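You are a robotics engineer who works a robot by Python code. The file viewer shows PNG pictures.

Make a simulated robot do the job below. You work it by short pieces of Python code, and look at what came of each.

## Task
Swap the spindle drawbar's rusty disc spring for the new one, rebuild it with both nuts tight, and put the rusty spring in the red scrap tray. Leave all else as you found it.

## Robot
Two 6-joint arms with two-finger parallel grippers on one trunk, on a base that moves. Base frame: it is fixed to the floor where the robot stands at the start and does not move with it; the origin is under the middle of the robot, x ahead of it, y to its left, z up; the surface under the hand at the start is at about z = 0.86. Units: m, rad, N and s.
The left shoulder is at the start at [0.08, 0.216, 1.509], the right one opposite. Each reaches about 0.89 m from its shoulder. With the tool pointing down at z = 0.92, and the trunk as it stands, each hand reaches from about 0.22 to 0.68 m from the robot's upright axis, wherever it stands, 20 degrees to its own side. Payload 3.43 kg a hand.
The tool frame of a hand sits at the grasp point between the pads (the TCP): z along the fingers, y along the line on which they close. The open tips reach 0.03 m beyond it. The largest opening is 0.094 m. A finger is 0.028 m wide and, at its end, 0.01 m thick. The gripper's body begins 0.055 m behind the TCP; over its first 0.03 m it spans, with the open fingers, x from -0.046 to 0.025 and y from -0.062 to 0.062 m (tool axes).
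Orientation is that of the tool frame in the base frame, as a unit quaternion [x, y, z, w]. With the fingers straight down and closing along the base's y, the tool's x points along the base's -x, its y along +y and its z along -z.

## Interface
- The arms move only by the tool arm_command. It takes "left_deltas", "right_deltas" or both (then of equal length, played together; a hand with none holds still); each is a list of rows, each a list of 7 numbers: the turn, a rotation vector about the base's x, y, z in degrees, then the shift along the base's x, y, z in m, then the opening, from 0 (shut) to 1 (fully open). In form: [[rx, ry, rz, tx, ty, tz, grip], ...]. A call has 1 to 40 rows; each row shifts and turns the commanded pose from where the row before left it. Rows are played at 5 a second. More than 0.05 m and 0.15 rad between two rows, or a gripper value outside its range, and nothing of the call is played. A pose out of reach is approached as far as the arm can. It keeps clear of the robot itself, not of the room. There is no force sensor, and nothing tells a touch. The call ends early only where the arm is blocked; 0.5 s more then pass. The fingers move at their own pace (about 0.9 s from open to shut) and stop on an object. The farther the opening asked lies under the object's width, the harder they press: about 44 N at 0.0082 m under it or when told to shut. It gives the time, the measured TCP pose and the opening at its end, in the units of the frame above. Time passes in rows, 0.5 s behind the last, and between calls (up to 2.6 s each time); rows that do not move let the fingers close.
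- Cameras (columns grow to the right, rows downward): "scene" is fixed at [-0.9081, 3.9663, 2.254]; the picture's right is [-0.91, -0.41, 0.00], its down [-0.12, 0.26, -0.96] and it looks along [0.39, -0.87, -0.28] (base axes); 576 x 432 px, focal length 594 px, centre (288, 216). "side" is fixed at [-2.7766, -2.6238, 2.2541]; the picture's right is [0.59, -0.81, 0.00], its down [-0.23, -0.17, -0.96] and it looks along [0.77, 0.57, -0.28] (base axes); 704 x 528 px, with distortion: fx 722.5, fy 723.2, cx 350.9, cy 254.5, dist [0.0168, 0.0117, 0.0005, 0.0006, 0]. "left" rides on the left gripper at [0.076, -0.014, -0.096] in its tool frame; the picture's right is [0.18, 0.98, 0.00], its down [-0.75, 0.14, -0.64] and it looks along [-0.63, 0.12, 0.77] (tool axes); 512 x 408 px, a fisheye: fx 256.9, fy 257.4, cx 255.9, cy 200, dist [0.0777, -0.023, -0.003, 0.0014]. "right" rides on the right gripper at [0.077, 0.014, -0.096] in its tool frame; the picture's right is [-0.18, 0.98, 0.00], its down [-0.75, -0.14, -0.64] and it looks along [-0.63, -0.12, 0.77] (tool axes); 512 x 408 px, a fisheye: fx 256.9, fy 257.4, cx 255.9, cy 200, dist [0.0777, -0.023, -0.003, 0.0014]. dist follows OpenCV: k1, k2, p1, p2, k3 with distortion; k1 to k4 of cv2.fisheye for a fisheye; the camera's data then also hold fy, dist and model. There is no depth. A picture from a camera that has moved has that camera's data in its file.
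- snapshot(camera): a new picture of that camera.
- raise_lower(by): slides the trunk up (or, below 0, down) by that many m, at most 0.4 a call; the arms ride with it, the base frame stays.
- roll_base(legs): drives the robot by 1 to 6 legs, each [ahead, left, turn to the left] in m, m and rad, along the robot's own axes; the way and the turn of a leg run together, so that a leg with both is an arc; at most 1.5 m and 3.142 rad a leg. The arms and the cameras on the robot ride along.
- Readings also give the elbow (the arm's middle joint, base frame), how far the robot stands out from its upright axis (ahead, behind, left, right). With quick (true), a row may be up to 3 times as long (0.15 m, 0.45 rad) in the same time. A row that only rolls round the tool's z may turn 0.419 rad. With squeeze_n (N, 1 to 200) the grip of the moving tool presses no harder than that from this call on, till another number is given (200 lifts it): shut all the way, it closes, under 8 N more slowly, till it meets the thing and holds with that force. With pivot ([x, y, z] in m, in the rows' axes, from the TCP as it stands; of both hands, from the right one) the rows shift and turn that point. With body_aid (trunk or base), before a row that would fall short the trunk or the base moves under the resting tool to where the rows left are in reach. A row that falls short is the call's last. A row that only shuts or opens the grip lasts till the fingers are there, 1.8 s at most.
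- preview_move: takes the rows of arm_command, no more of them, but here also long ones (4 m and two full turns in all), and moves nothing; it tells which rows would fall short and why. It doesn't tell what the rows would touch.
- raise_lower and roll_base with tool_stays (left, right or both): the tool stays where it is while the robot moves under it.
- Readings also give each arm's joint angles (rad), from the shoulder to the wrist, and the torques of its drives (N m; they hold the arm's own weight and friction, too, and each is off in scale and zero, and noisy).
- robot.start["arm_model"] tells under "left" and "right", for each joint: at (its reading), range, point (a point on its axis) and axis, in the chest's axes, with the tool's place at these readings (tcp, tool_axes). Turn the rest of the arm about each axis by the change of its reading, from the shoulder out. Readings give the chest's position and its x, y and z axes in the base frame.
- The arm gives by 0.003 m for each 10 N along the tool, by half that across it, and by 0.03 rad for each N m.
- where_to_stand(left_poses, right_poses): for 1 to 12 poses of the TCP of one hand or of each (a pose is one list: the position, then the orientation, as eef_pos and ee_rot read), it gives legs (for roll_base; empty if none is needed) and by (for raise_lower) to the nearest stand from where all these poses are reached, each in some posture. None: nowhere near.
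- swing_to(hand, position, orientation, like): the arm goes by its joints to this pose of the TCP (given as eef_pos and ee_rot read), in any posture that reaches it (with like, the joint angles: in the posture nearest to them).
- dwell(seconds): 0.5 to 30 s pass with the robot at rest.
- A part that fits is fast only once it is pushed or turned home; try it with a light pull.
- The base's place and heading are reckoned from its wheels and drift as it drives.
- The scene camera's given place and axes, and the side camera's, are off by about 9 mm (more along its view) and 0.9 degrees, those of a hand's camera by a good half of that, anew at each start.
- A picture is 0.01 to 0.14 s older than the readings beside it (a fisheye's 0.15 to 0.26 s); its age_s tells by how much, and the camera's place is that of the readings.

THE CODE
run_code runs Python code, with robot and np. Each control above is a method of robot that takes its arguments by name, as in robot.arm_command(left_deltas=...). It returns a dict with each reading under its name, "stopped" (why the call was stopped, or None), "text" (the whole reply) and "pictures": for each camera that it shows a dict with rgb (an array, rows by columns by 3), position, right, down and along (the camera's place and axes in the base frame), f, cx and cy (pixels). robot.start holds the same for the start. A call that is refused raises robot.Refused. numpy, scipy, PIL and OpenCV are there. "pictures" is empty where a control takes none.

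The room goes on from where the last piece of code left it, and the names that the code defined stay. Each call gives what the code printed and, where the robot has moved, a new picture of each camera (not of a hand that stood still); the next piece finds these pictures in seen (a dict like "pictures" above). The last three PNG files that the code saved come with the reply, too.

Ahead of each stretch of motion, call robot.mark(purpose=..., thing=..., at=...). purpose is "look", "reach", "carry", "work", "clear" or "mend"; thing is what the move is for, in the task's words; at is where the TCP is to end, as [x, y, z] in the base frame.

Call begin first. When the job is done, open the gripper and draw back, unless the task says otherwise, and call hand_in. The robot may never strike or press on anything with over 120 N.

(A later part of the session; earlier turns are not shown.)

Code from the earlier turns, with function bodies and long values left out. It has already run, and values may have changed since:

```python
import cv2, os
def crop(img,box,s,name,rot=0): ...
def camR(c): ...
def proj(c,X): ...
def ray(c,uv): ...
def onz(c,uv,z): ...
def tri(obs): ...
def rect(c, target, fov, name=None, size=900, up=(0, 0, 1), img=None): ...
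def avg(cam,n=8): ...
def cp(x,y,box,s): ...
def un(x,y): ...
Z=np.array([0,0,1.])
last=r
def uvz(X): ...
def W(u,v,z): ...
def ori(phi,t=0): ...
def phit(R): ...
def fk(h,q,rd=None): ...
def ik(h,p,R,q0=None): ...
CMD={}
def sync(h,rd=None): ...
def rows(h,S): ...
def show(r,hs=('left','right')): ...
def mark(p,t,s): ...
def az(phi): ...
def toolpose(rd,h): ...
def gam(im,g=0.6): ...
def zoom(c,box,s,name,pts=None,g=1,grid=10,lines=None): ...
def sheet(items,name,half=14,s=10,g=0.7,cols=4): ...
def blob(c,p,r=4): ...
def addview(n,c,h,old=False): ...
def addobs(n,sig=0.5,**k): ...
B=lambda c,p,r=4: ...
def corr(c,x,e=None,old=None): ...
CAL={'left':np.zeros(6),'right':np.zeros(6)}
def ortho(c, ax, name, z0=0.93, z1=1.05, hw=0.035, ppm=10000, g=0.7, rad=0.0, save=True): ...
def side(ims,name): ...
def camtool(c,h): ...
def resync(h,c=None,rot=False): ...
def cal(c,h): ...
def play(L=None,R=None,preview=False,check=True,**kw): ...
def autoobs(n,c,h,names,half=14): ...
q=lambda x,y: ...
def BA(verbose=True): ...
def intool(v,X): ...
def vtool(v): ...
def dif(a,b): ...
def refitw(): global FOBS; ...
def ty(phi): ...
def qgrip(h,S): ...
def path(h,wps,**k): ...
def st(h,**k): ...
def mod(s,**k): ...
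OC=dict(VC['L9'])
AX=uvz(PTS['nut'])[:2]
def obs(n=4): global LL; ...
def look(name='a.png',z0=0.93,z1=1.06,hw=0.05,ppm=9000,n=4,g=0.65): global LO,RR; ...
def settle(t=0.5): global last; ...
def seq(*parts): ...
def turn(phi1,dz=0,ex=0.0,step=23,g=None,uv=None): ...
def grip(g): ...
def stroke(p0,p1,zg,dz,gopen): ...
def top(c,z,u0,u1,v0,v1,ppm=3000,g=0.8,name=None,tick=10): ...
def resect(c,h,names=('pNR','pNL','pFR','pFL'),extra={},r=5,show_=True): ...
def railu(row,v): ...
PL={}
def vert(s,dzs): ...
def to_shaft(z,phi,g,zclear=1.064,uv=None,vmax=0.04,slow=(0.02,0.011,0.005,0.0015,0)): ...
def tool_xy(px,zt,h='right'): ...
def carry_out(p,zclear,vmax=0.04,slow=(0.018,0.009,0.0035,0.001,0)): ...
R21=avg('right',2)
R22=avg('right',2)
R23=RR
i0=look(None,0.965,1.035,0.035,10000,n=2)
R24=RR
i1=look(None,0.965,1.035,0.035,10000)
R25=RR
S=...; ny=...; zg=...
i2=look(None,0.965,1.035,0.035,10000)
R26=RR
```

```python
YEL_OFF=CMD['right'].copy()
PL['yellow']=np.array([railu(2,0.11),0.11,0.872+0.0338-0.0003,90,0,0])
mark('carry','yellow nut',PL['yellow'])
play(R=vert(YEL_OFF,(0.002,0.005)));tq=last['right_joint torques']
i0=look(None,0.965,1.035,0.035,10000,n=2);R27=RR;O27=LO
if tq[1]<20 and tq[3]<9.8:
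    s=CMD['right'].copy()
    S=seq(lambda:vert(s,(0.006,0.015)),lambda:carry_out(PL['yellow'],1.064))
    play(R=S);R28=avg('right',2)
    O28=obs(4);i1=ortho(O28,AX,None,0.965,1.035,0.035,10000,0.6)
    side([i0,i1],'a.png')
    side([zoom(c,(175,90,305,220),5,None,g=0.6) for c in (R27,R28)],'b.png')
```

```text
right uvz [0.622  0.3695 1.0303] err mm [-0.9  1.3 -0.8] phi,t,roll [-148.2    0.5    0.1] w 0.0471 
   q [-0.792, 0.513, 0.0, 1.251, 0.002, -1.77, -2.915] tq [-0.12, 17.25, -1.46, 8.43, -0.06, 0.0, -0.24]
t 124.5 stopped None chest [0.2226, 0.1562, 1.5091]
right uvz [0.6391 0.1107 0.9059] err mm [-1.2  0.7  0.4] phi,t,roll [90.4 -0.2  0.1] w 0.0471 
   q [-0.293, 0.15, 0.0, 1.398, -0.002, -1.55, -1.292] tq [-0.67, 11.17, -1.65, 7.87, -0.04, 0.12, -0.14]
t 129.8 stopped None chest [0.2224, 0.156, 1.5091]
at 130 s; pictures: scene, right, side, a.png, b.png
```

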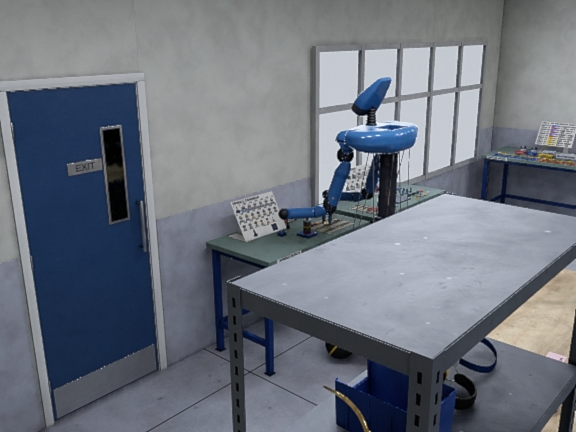

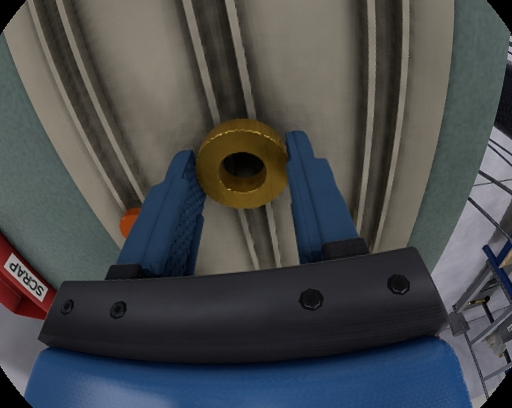

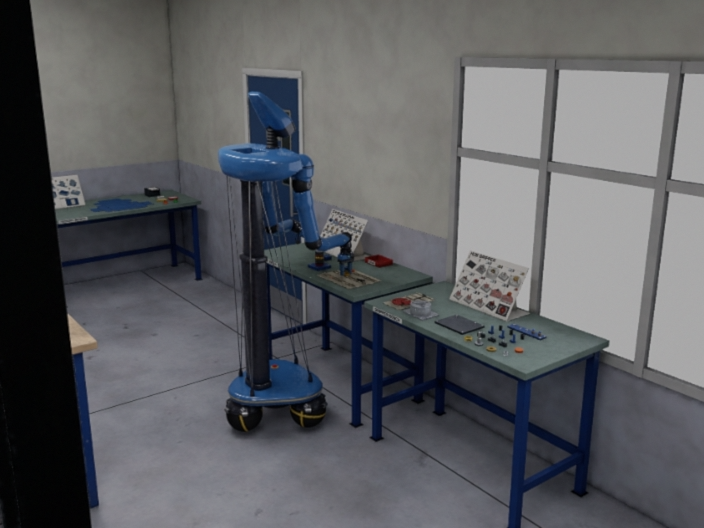

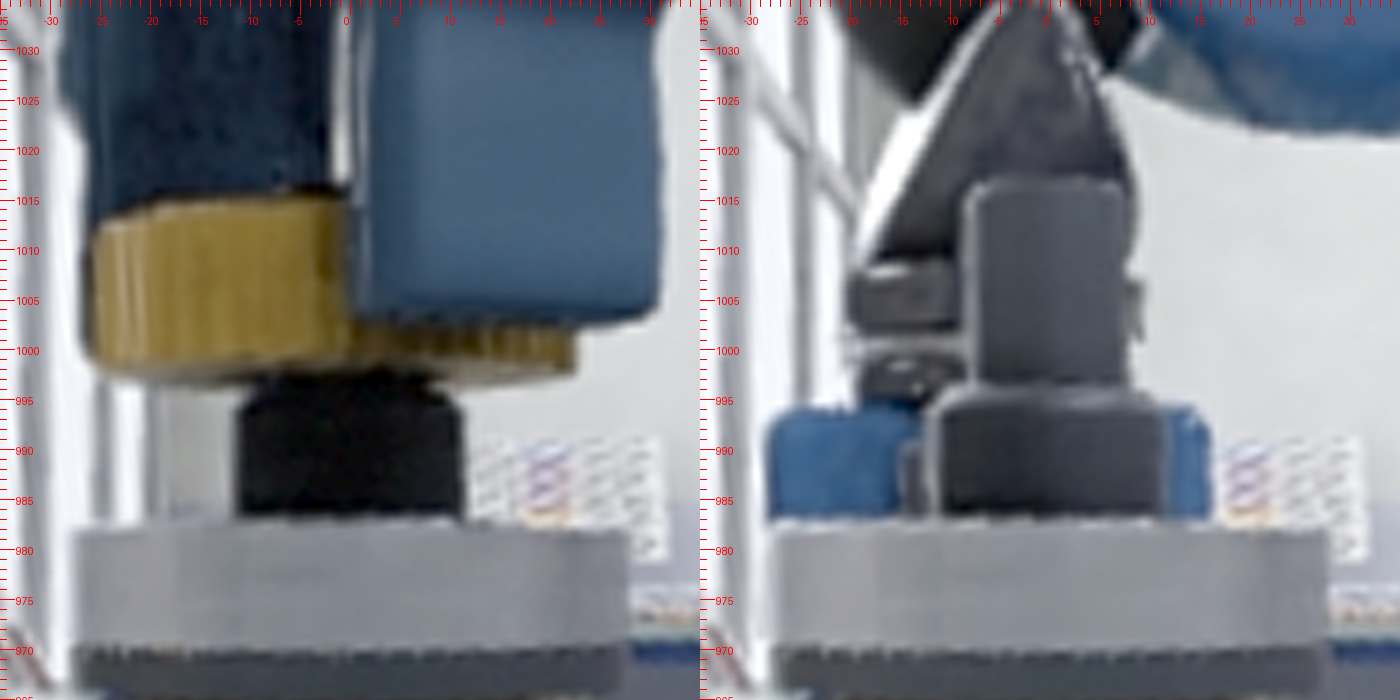

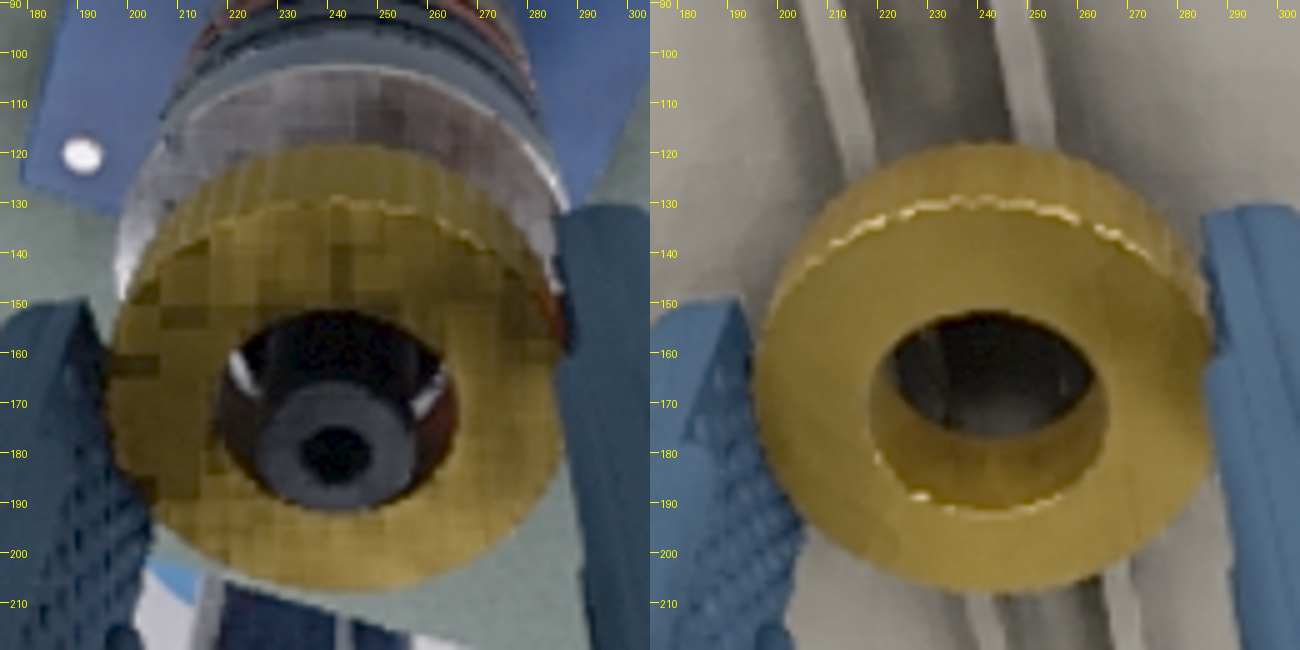

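```python
mark('clear','yellow nut',CMD['right']);play(R=[grip(0.66)]);R29=avg('right',2)
side([zoom(c,(175,90,305,220),5,None,g=0.6) for c in (R28,R29)],'c.png')
S=to_shaft(0.9785,90,0.78,zclear=1.058,slow=(0.04,0.022,0.01,0.003,0));print(S)
mark('reach','grey ring and the springs above the rusty one',S[-1])
play(R=S);settle()
look('a.png',0.925,1.02,0.05,12000,n=6);R30=RR;O30=LO
zoom(R30,(160,100,330,260),6,'b.png',g=0.6)
```

```text
right uvz [0.6391 0.1107 0.9056] err mm [-1.2  0.7  0.1] phi,t,roll [90.4  0.2 -0.3] w 0.0622 
   q [-0.291, 0.147, 0.0, 1.401, 0.002, -1.543, -1.293] tq [-0.36, 11.15, -1.62, 7.5, -0.08, 0.03, -0.19]
t 130.6 stopped None chest [0.2223, 0.1561, 1.5091]
[[ 0.6403  0.11    0.9276 90.      0.      0.66  ]
 [ 0.6402  0.1115  0.9463 90.      0.      0.66  ]
 [ 0.6395  0.1218  0.9665 90.      0.      0.66  ]
 [ 0.6381  0.1438  0.9887 90.      0.      0.66  ]
 [ 0.6358  0.1775  1.011  90.      0.      0.7239]
 [ 0.633   0.2187  1.0306 90.      0.      0.78  ]
 [ 0.6302  0.2599  1.0446 90.      0.      0.78  ]
 [ 0.6278  0.2953  1.0519 90.      0.      0.78  ]
 [ 0.6254  0.3318  1.0563 90.      0.      0.78  ]
 [ 0.6238  0.3548  1.058  90.      0.      0.78  ]
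 [ 0.6232  0.3641  1.0455 90.      0.      0.78  ]
 [ 0.6229  0.3682  1.0185 90.      0.      0.78  ]
 [ 0.6229  0.3682  1.0005 90.      0.      0.78  ]
 [ 0.6229  0.3682  0.9885 90.      0.      0.78  ]
 [ 0.6229  0.3682  0.9815 90.      0.      0.78  ]
 [ 0.6229  0.3682  0.9785 90.      0.      0.78  ]]
right uvz [0.6225 0.3685 0.9795] err mm [-0.4  0.3  1. ] phi,t,roll [90.4  0.2  0. ] w 0.0735 
   q [-0.792, 0.504, 0.0, 1.105, 0.002, -1.606, -0.792] tq [-0.55, 16.13, -1.55, 8.08, -0.07, 0.06, -0.15]
t 134.1 stopped None chest [0.2224, 0.1561, 1.5091]
right uvz [0.6225 0.3687 0.9791] err mm [-0.4  0.5  0.6] phi,t,roll [90.4  0.2 -0.1] w 0.0735 
   q [-0.792, 0.504, 0.0, 1.101, 0.002, -1.604, -0.792] tq [-0.4, 17.22, -1.51, 7.72, -0.06, 0.02, -0.2]
t 134.6 stopped None chest [0.2224, 0.1561, 1.5091]
at 135 s; pictures: scene, right, side, c.png, a.png, b.png
```

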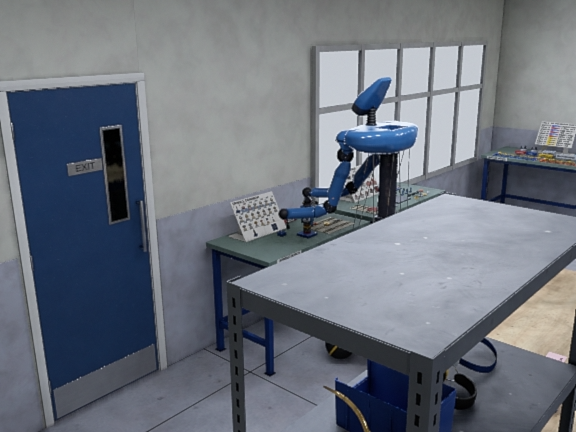

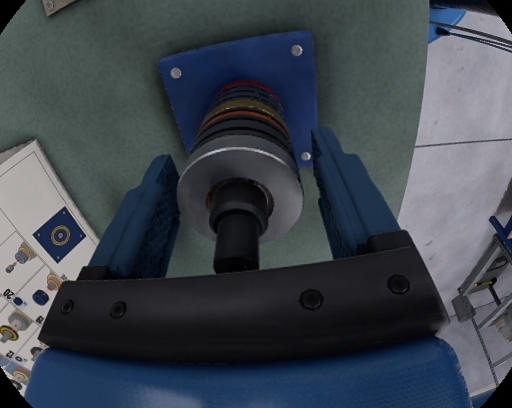

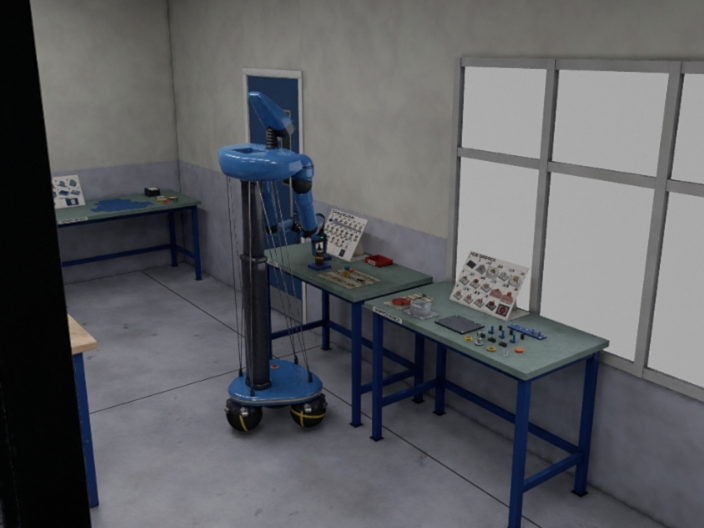

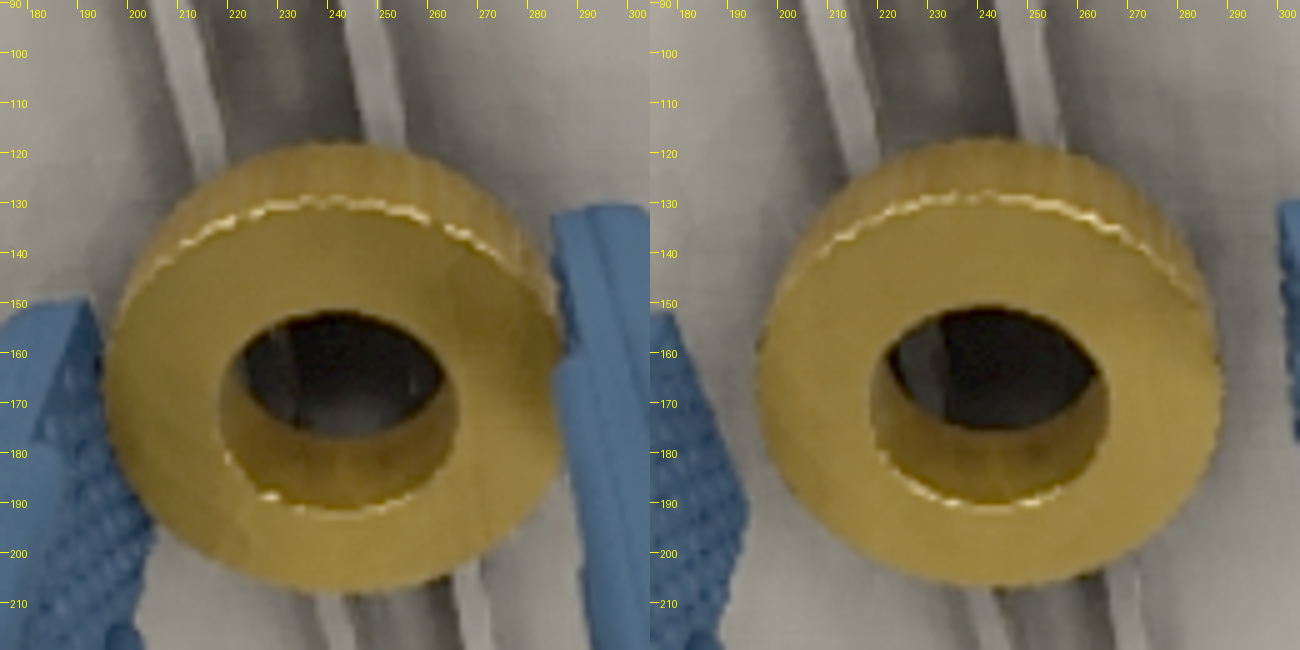

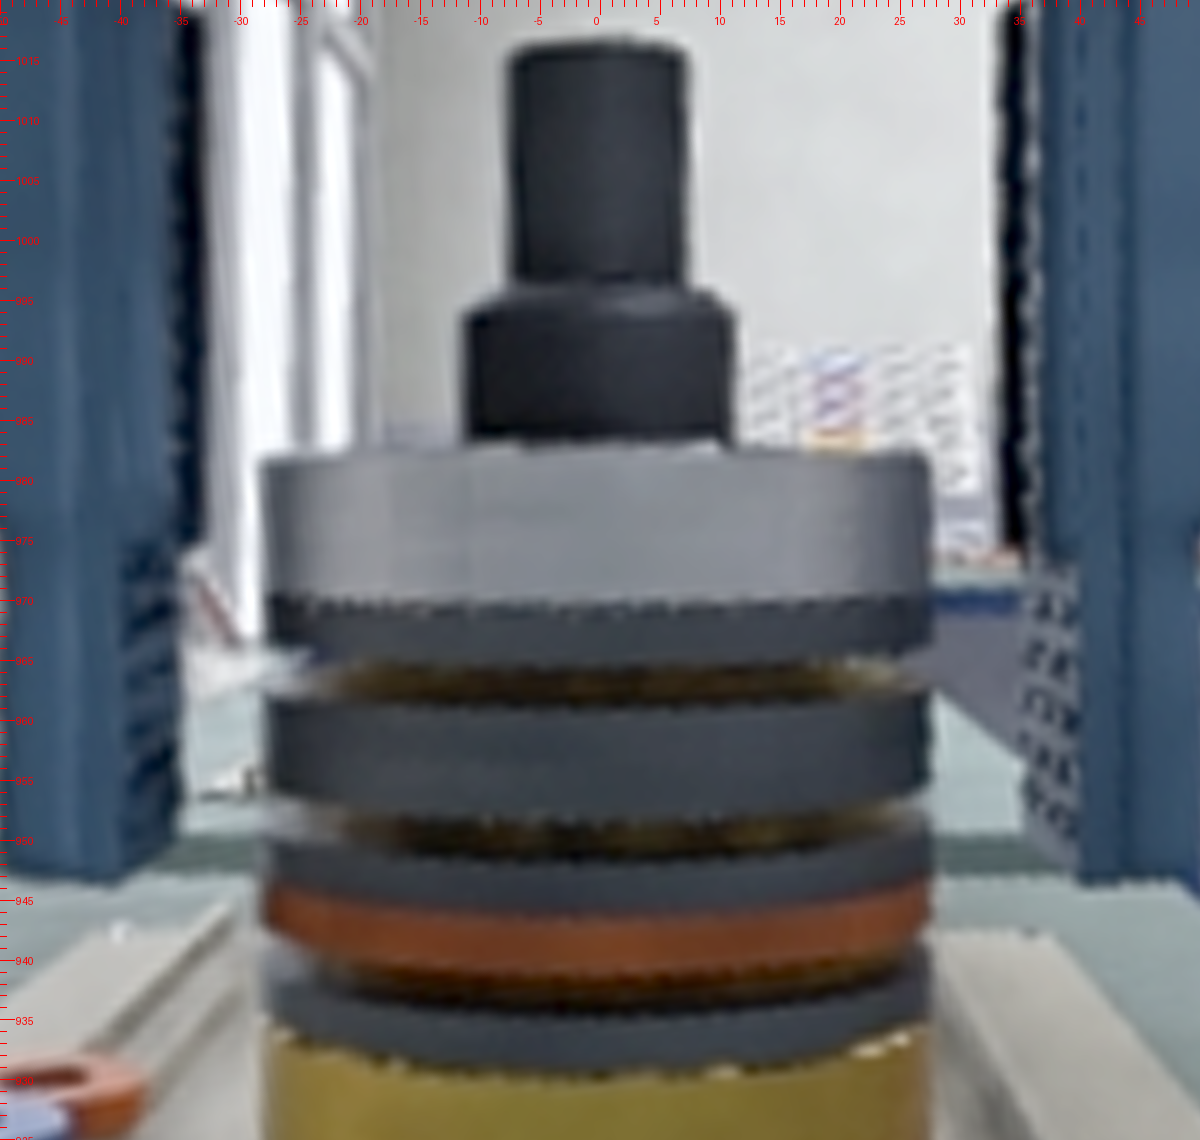

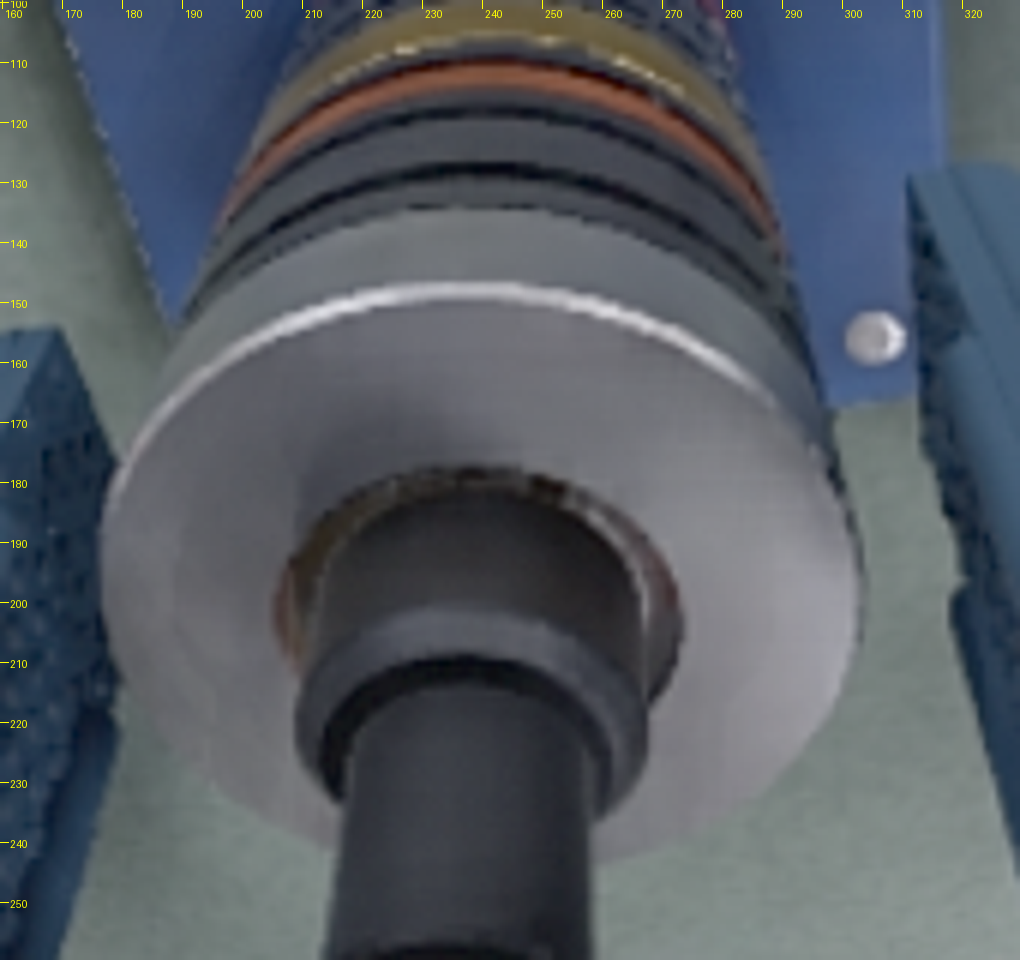

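```python
PL['yellow_pick']=mod(PL['yellow'],dz=-0.0008)
print(uvz(OC['position']))
def prof(c,rad,xs=(-0.012,0.012),z0=0.928,z1=0.99):
    A=W(*AX,0);d=A-np.array(c['position']);d[2]=0;d/=np.linalg.norm(d);s=np.cross(d,Z)
    zs=np.arange(z0,z1,0.0001);x=np.linspace(*xs,25);X,Zz=np.meshgrid(x,zs);dep=np.sqrt(rad**2-X.ravel()**2)
    uv=proj(c,A+X.ravel()[:,None]*s+Zz.ravel()[:,None]*Z-dep[:,None]*d).astype(np.float32).reshape(*X.shape,2)
    return zs,cv2.remap(c['rgb'].astype(np.float32),uv[...,0],uv[...,1],cv2.INTER_CUBIC).mean(1)
zs,pr=prof(O30,0.0279)
print([(round(z,4),*np.round(p).astype(int).tolist()) for z,p in zip(zs[::5].tolist(),pr[::5])][12:60])
def tipmodel(uv,z,w,phi=90):
    M=ori(phi).as_matrix();xf=CAL['f'][0]
    return [[W(*uv,z)+M@np.array([x*xf,y*(w+CAL['f'][2])/2,0]) for x in (-1,1)] for y in (-1,1)]
def circ(uv,z,r,n=60): return [W(uv[0]+r*np.cos(a),uv[1]+r*np.sin(a),z) for a in np.linspace(0,2*np.pi,n)]
ls=[proj(OC,l) for l in tipmodel(AX,0.9485,0.0735)]
zoom(O30,(55,25,185,75),11,'a.png',g=0.6,lines=ls+[proj(OC,circ(AX,0.949,0.0279))],grid=5)
ortho(O30,AX,'b.png',0.93,0.99,0.032,16000,0.6,rad=0.0279)
```

```text
[0.6192 0.582  0.9799]
[(0.934, 87, 71, 21), (0.9345, 88, 72, 21), (0.935, 88, 73, 23), (0.9355, 88, 73, 27), (0.936, 83, 69, 30), (0.9365, 63, 53, 24), (0.937, 41, 35, 20), (0.9375, 29, 28, 24), (0.938, 26, 28, 30), (0.9385, 25, 29, 34), (0.939, 25, 30, 36), (0.9395, 26, 31, 36), (0.94, 27, 32, 37), (0.9405, 26, 29, 33), (0.941, 15, 17, 19), (0.9415, 5, 4, 4), (0.942, 7, 4, 2), (0.9425, 13, 7, 3), (0.943, 17, 7, 1), (0.9435, 23, 7, 0), (0.944, 39, 15, 5), (0.9445, 59, 27, 13), (0.945, 68, 30, 15), (0.9455, 69, 28, 12), (0.946, 69, 27, 11), (0.9465, 69, 28, 12), (0.947, 68, 29, 14), (0.9475, 63, 30, 19), (0.948, 52, 28, 21), (0.9485, 37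, 24, 23), (0.949, 27, 23, 26), (0.9495, 24, 25, 30), (0.95, 23, 26, 32), (0.9505, 23, 27, 33), (0.951, 24, 28, 34), (0.9515, 25, 29, 33), (0.952, 19, 21, 24), (0.9525, 8, 8, 9), (0.953, 6, 5, 2), (0.9535, 12, 9, 4), (0.954, 14, 10, 4), (0.9545, 14, 11, 6), (0.955, 18, 17, 14), (0.9555, 25, 27, 27), (0.956, 27, 31, 34), (0.9565, 26, 31, 36), (0.957, 26, 31, 37), (0.9575, 26, 31, 37)]
at 135 s; pictures: a.png, b.png
```

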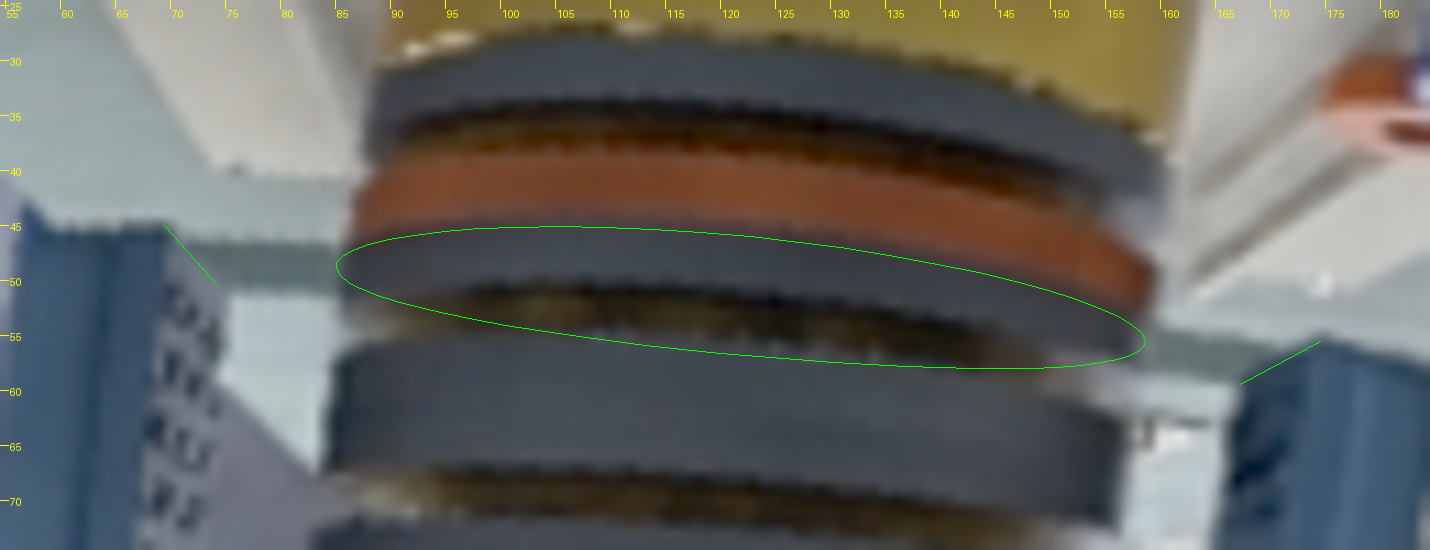

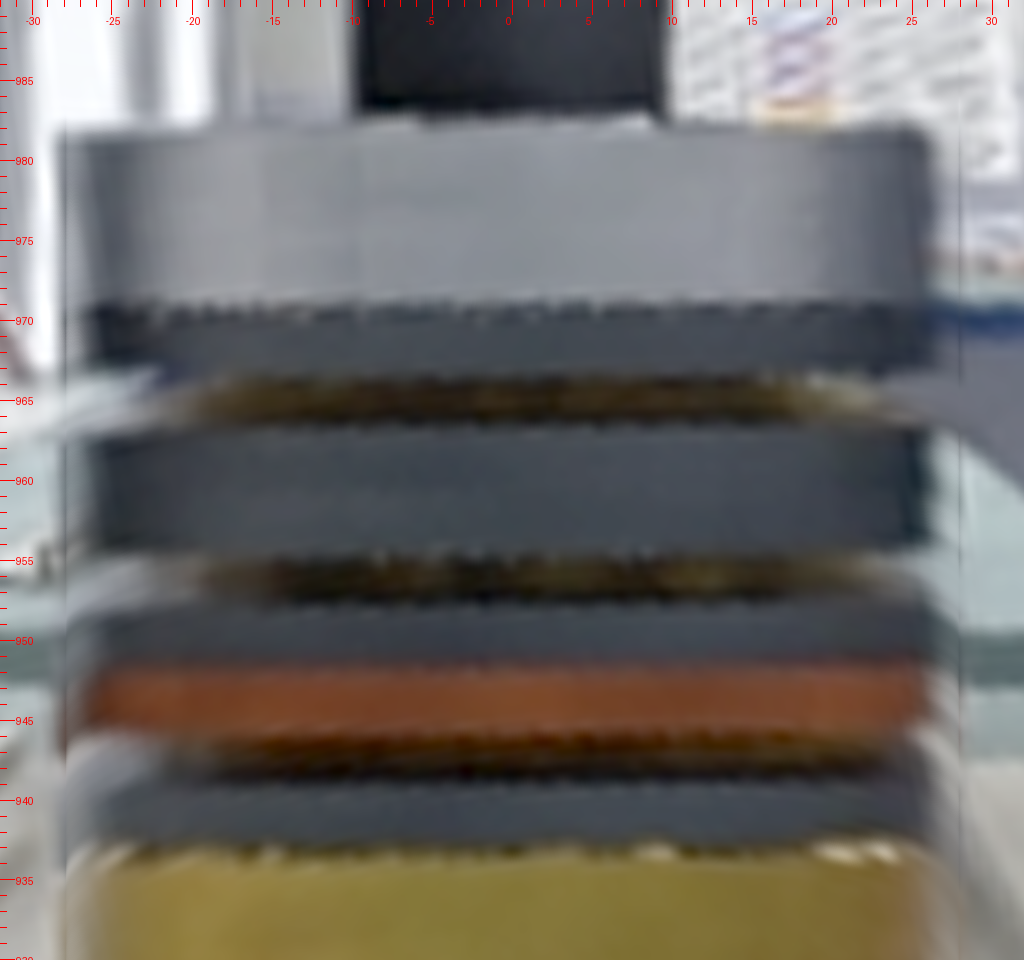

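```python
s1=st('right',dz=0.0009);s2=mod(s1,g=0)
mark('reach','grey ring and the springs above the rusty one',s1)
play(R=[s1,s2]);PACK_ON=CMD['right'].copy()
i0=look(None,0.93,1.02,0.04,9000,n=3);R31=RR;O31=LO
PL['pack']=np.array([railu(2,0.2),0.2,0.9025,90,0,0])
mark('carry','grey ring and the springs above the rusty one',PL['pack'])
play(R=vert(s2,(0.001,0.003,0.006,0.009)));settle()
i1=look(None,0.93,1.02,0.04,9000);R32=RR;O32=LO
side([i0,i1],'a.png')
```

```text
right uvz [0.6221 0.3688 0.9801] err mm [-0.8  0.6  0.7] phi,t,roll [90.4  0.2  0.1] w 0.0557 
   q [-0.791, 0.508, 0.0, 1.1, 0.003, -1.607, -0.794] tq [0.89, 16.03, -1.4, 6.39, -0.47, 0.34, -0.26]
t 136.6 stopped None chest [0.2221, 0.1572, 1.5082]
right uvz [0.6218 0.368  0.9849] err mm [-1.1 -0.2 -3.5] phi,t,roll [90.5  0.1  0.1] w 0.0557 
   q [-0.791, 0.504, 0.0, 1.126, 0.003, -1.628, -0.796] tq [1.45, 18.95, -1.6, 9.43, -0.54, -0.11, -0.26]
t 137.7 stopped None chest [0.2242, 0.1564, 1.5092]
right uvz [0.6219 0.368  0.9849] err mm [-1.  -0.2 -3.5] phi,t,roll [90.5  0.1  0.1] w 0.0557 
   q [-0.791, 0.504, 0.0, 1.126, 0.003, -1.628, -0.796] tq [1.34, 18.79, -1.62, 9.22, -0.7, -0.1, -0.21]
t 138.2 stopped None chest [0.2243, 0.1564, 1.5092]
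at 138 s; pictures: scene, right, side, a.png
```

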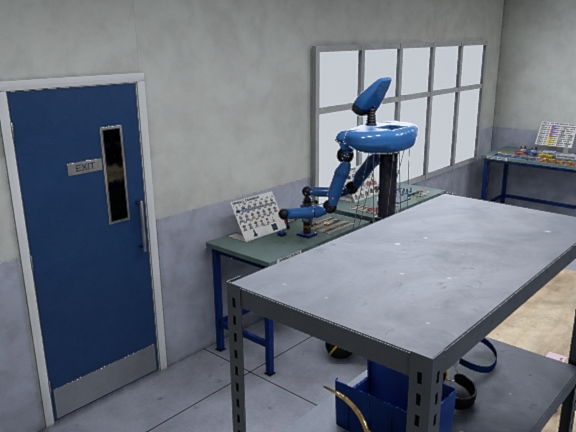

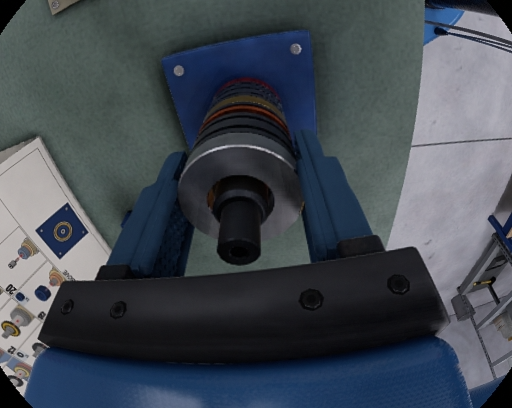

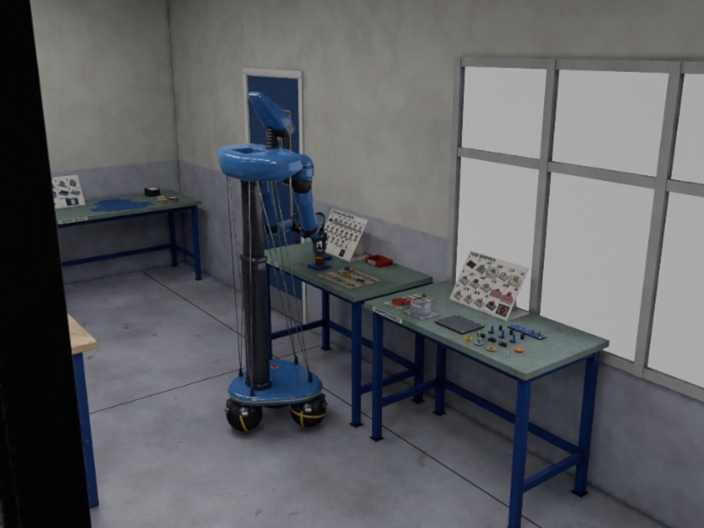

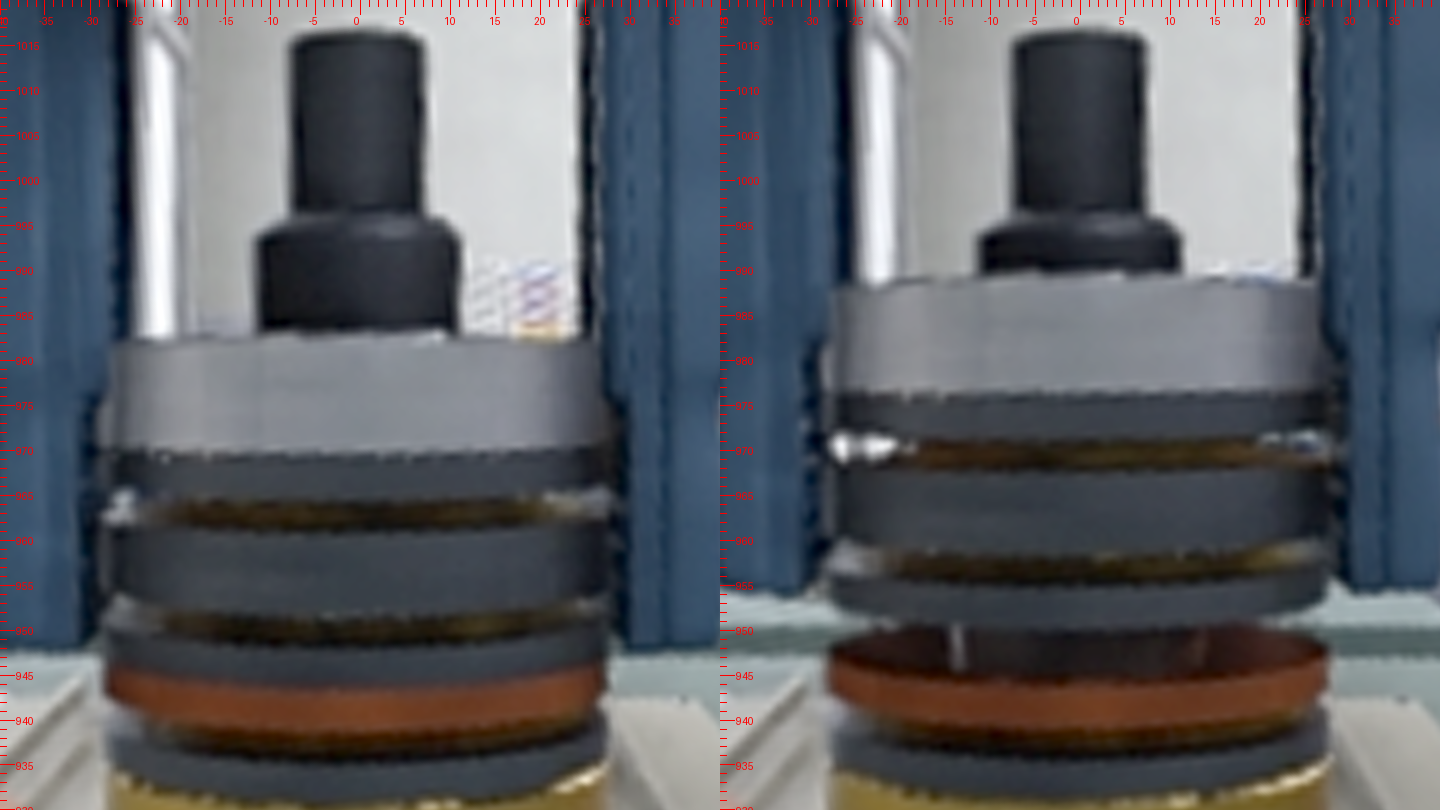

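```python
AP=np.array([0.6224,0.3683])
s=mod(PACK_ON,uv=AP)
play(R=vert(s,(0.012,0.018,0.025,0.032,0.039,0.043)));settle()
i1=look(None,0.93,1.04,0.04,9000);R33=RR;O33=LO;PACK_UP=CMD['right'].copy()
i1.save('a.png')
side([zoom(c,(165,100,315,260),4,None,g=0.6) for c in (R31,R32,R33)],'b.png')
```

```text
right uvz [0.622  0.3681 1.0223] err mm [-0.4 -0.2 -0.1] phi,t,roll [90.3 -0.1  0.1] w 0.0557 
   q [-0.791, 0.501, 0.0, 1.246, 0.002, -1.745, -0.794] tq [-0.34, 18.51, -1.54, 8.77, -0.03, 0.08, -0.21]
t 139.9 stopped None chest [0.2246, 0.156, 1.5092]
right uvz [0.6219 0.368  1.0221] err mm [-0.5 -0.3 -0.3] phi,t,roll [90.3 -0.1  0.1] w 0.0557 
   q [-0.791, 0.501, 0.0, 1.244, 0.002, -1.745, -0.794] tq [-0.47, 19.05, -1.5, 9.08, -0.06, 0.07, -0.2]
t 140.4 stopped None chest [0.223, 0.157, 1.5081]
at 140 s; pictures: scene, right, side, a.png, b.png
```

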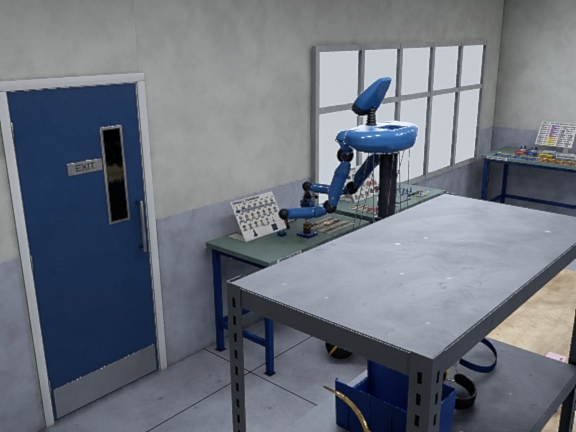

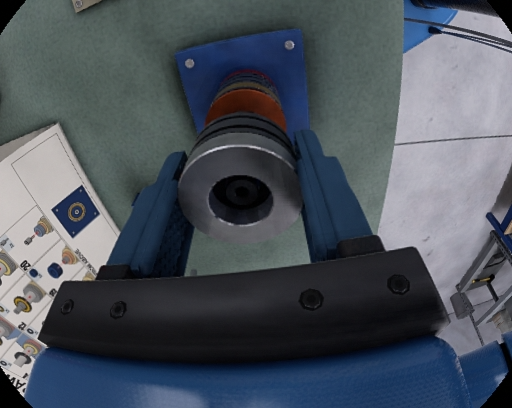

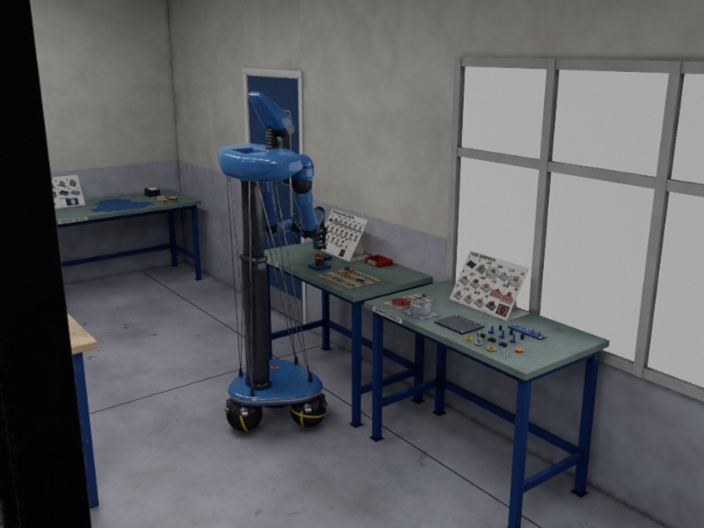

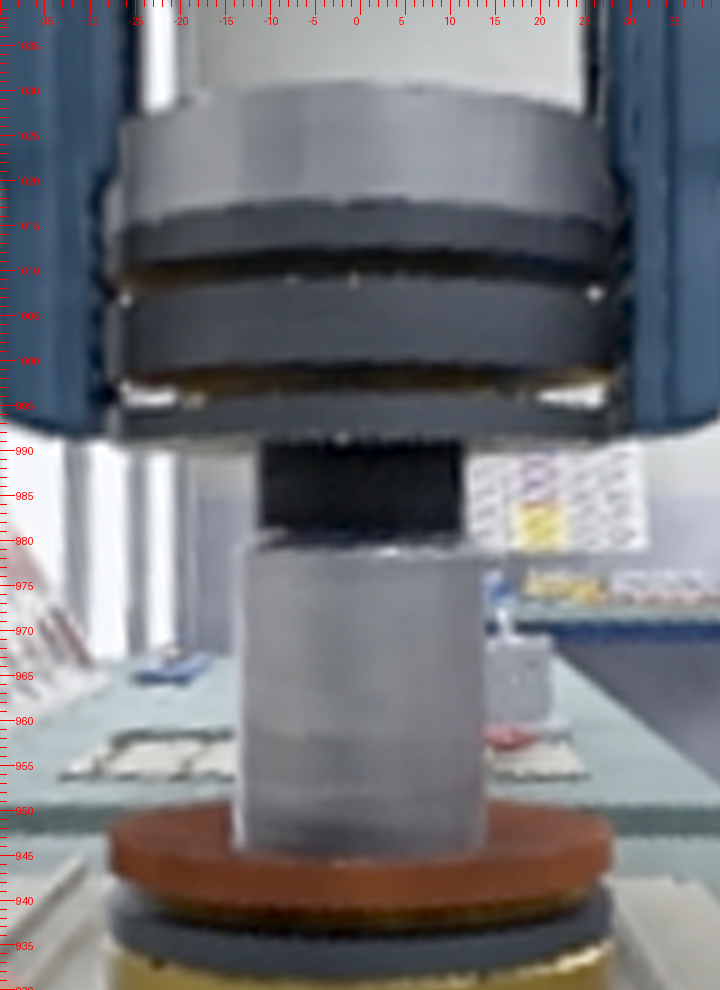

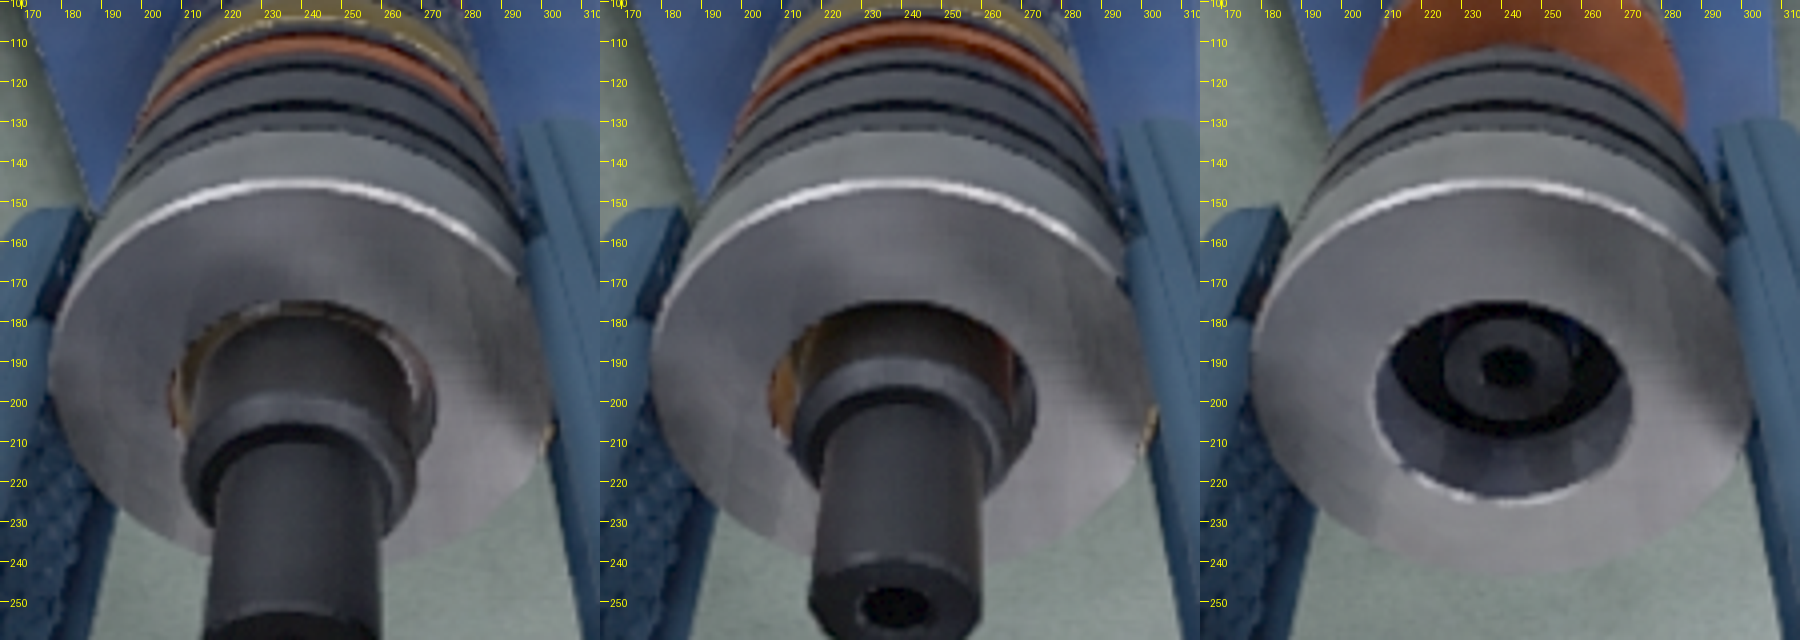

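```python
s=CMD['right'].copy()
S=seq(lambda:vert(s,(0.007,0.018,0.029)),lambda:carry_out(PL['pack'],1.062,vmax=0.028,slow=(0.022,0.013,0.007,0.003,0.001,0)));print(S[:,:3])
play(R=S);settle()
R34=avg('right',3)
side([zoom(c,(165,60,315,260),5,None,g=0.6) for c in (R33,R34)],'b.png')
```

```text
[[0.6224 0.3683 1.0294]
 [0.6224 0.3683 1.0404]
 [0.6224 0.3683 1.0514]
 [0.6225 0.3673 1.062 ]
 [0.6241 0.3535 1.0617]
 [0.6271 0.3258 1.0611]
 [0.6303 0.2972 1.0599]
 [0.6329 0.274  1.0507]
 [0.6355 0.251  1.0301]
 [0.6377 0.2314 1.0039]
 [0.6393 0.2171 0.9787]
 [0.6403 0.2082 0.9583]
 [0.6408 0.2031 0.9411]
 [0.6412 0.2    0.9245]
 [0.6412 0.2    0.9155]
 [0.6412 0.2    0.9095]
 [0.6412 0.2    0.9055]
 [0.6412 0.2    0.9035]
 [0.6412 0.2    0.9025]]
right uvz [0.6401 0.2005 0.9031] err mm [-1.1  0.5  0.6] phi,t,roll [90.3 -0.1  0.1] w 0.0557 
   q [-0.487, 0.257, 0.0, 1.244, 0.002, -1.501, -1.1] tq [-0.32, 13.66, -1.51, 7.64, -0.07, 0.26, -0.21]
t 144.4 stopped None chest [0.2226, 0.1548, 1.5092]
right uvz [0.6401 0.2005 0.9031] err mm [-1.1  0.5  0.6] phi,t,roll [90.3 -0.1  0.1] w 0.0557 
   q [-0.487, 0.257, 0.0, 1.246, 0.002, -1.501, -1.1] tq [-0.44, 13.03, -1.45, 7.55, -0.05, 0.22, -0.22]
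t 144.9 stopped None chest [0.2227, 0.1547, 1.5091]
at 145 s; pictures: scene, right, side, b.png
```

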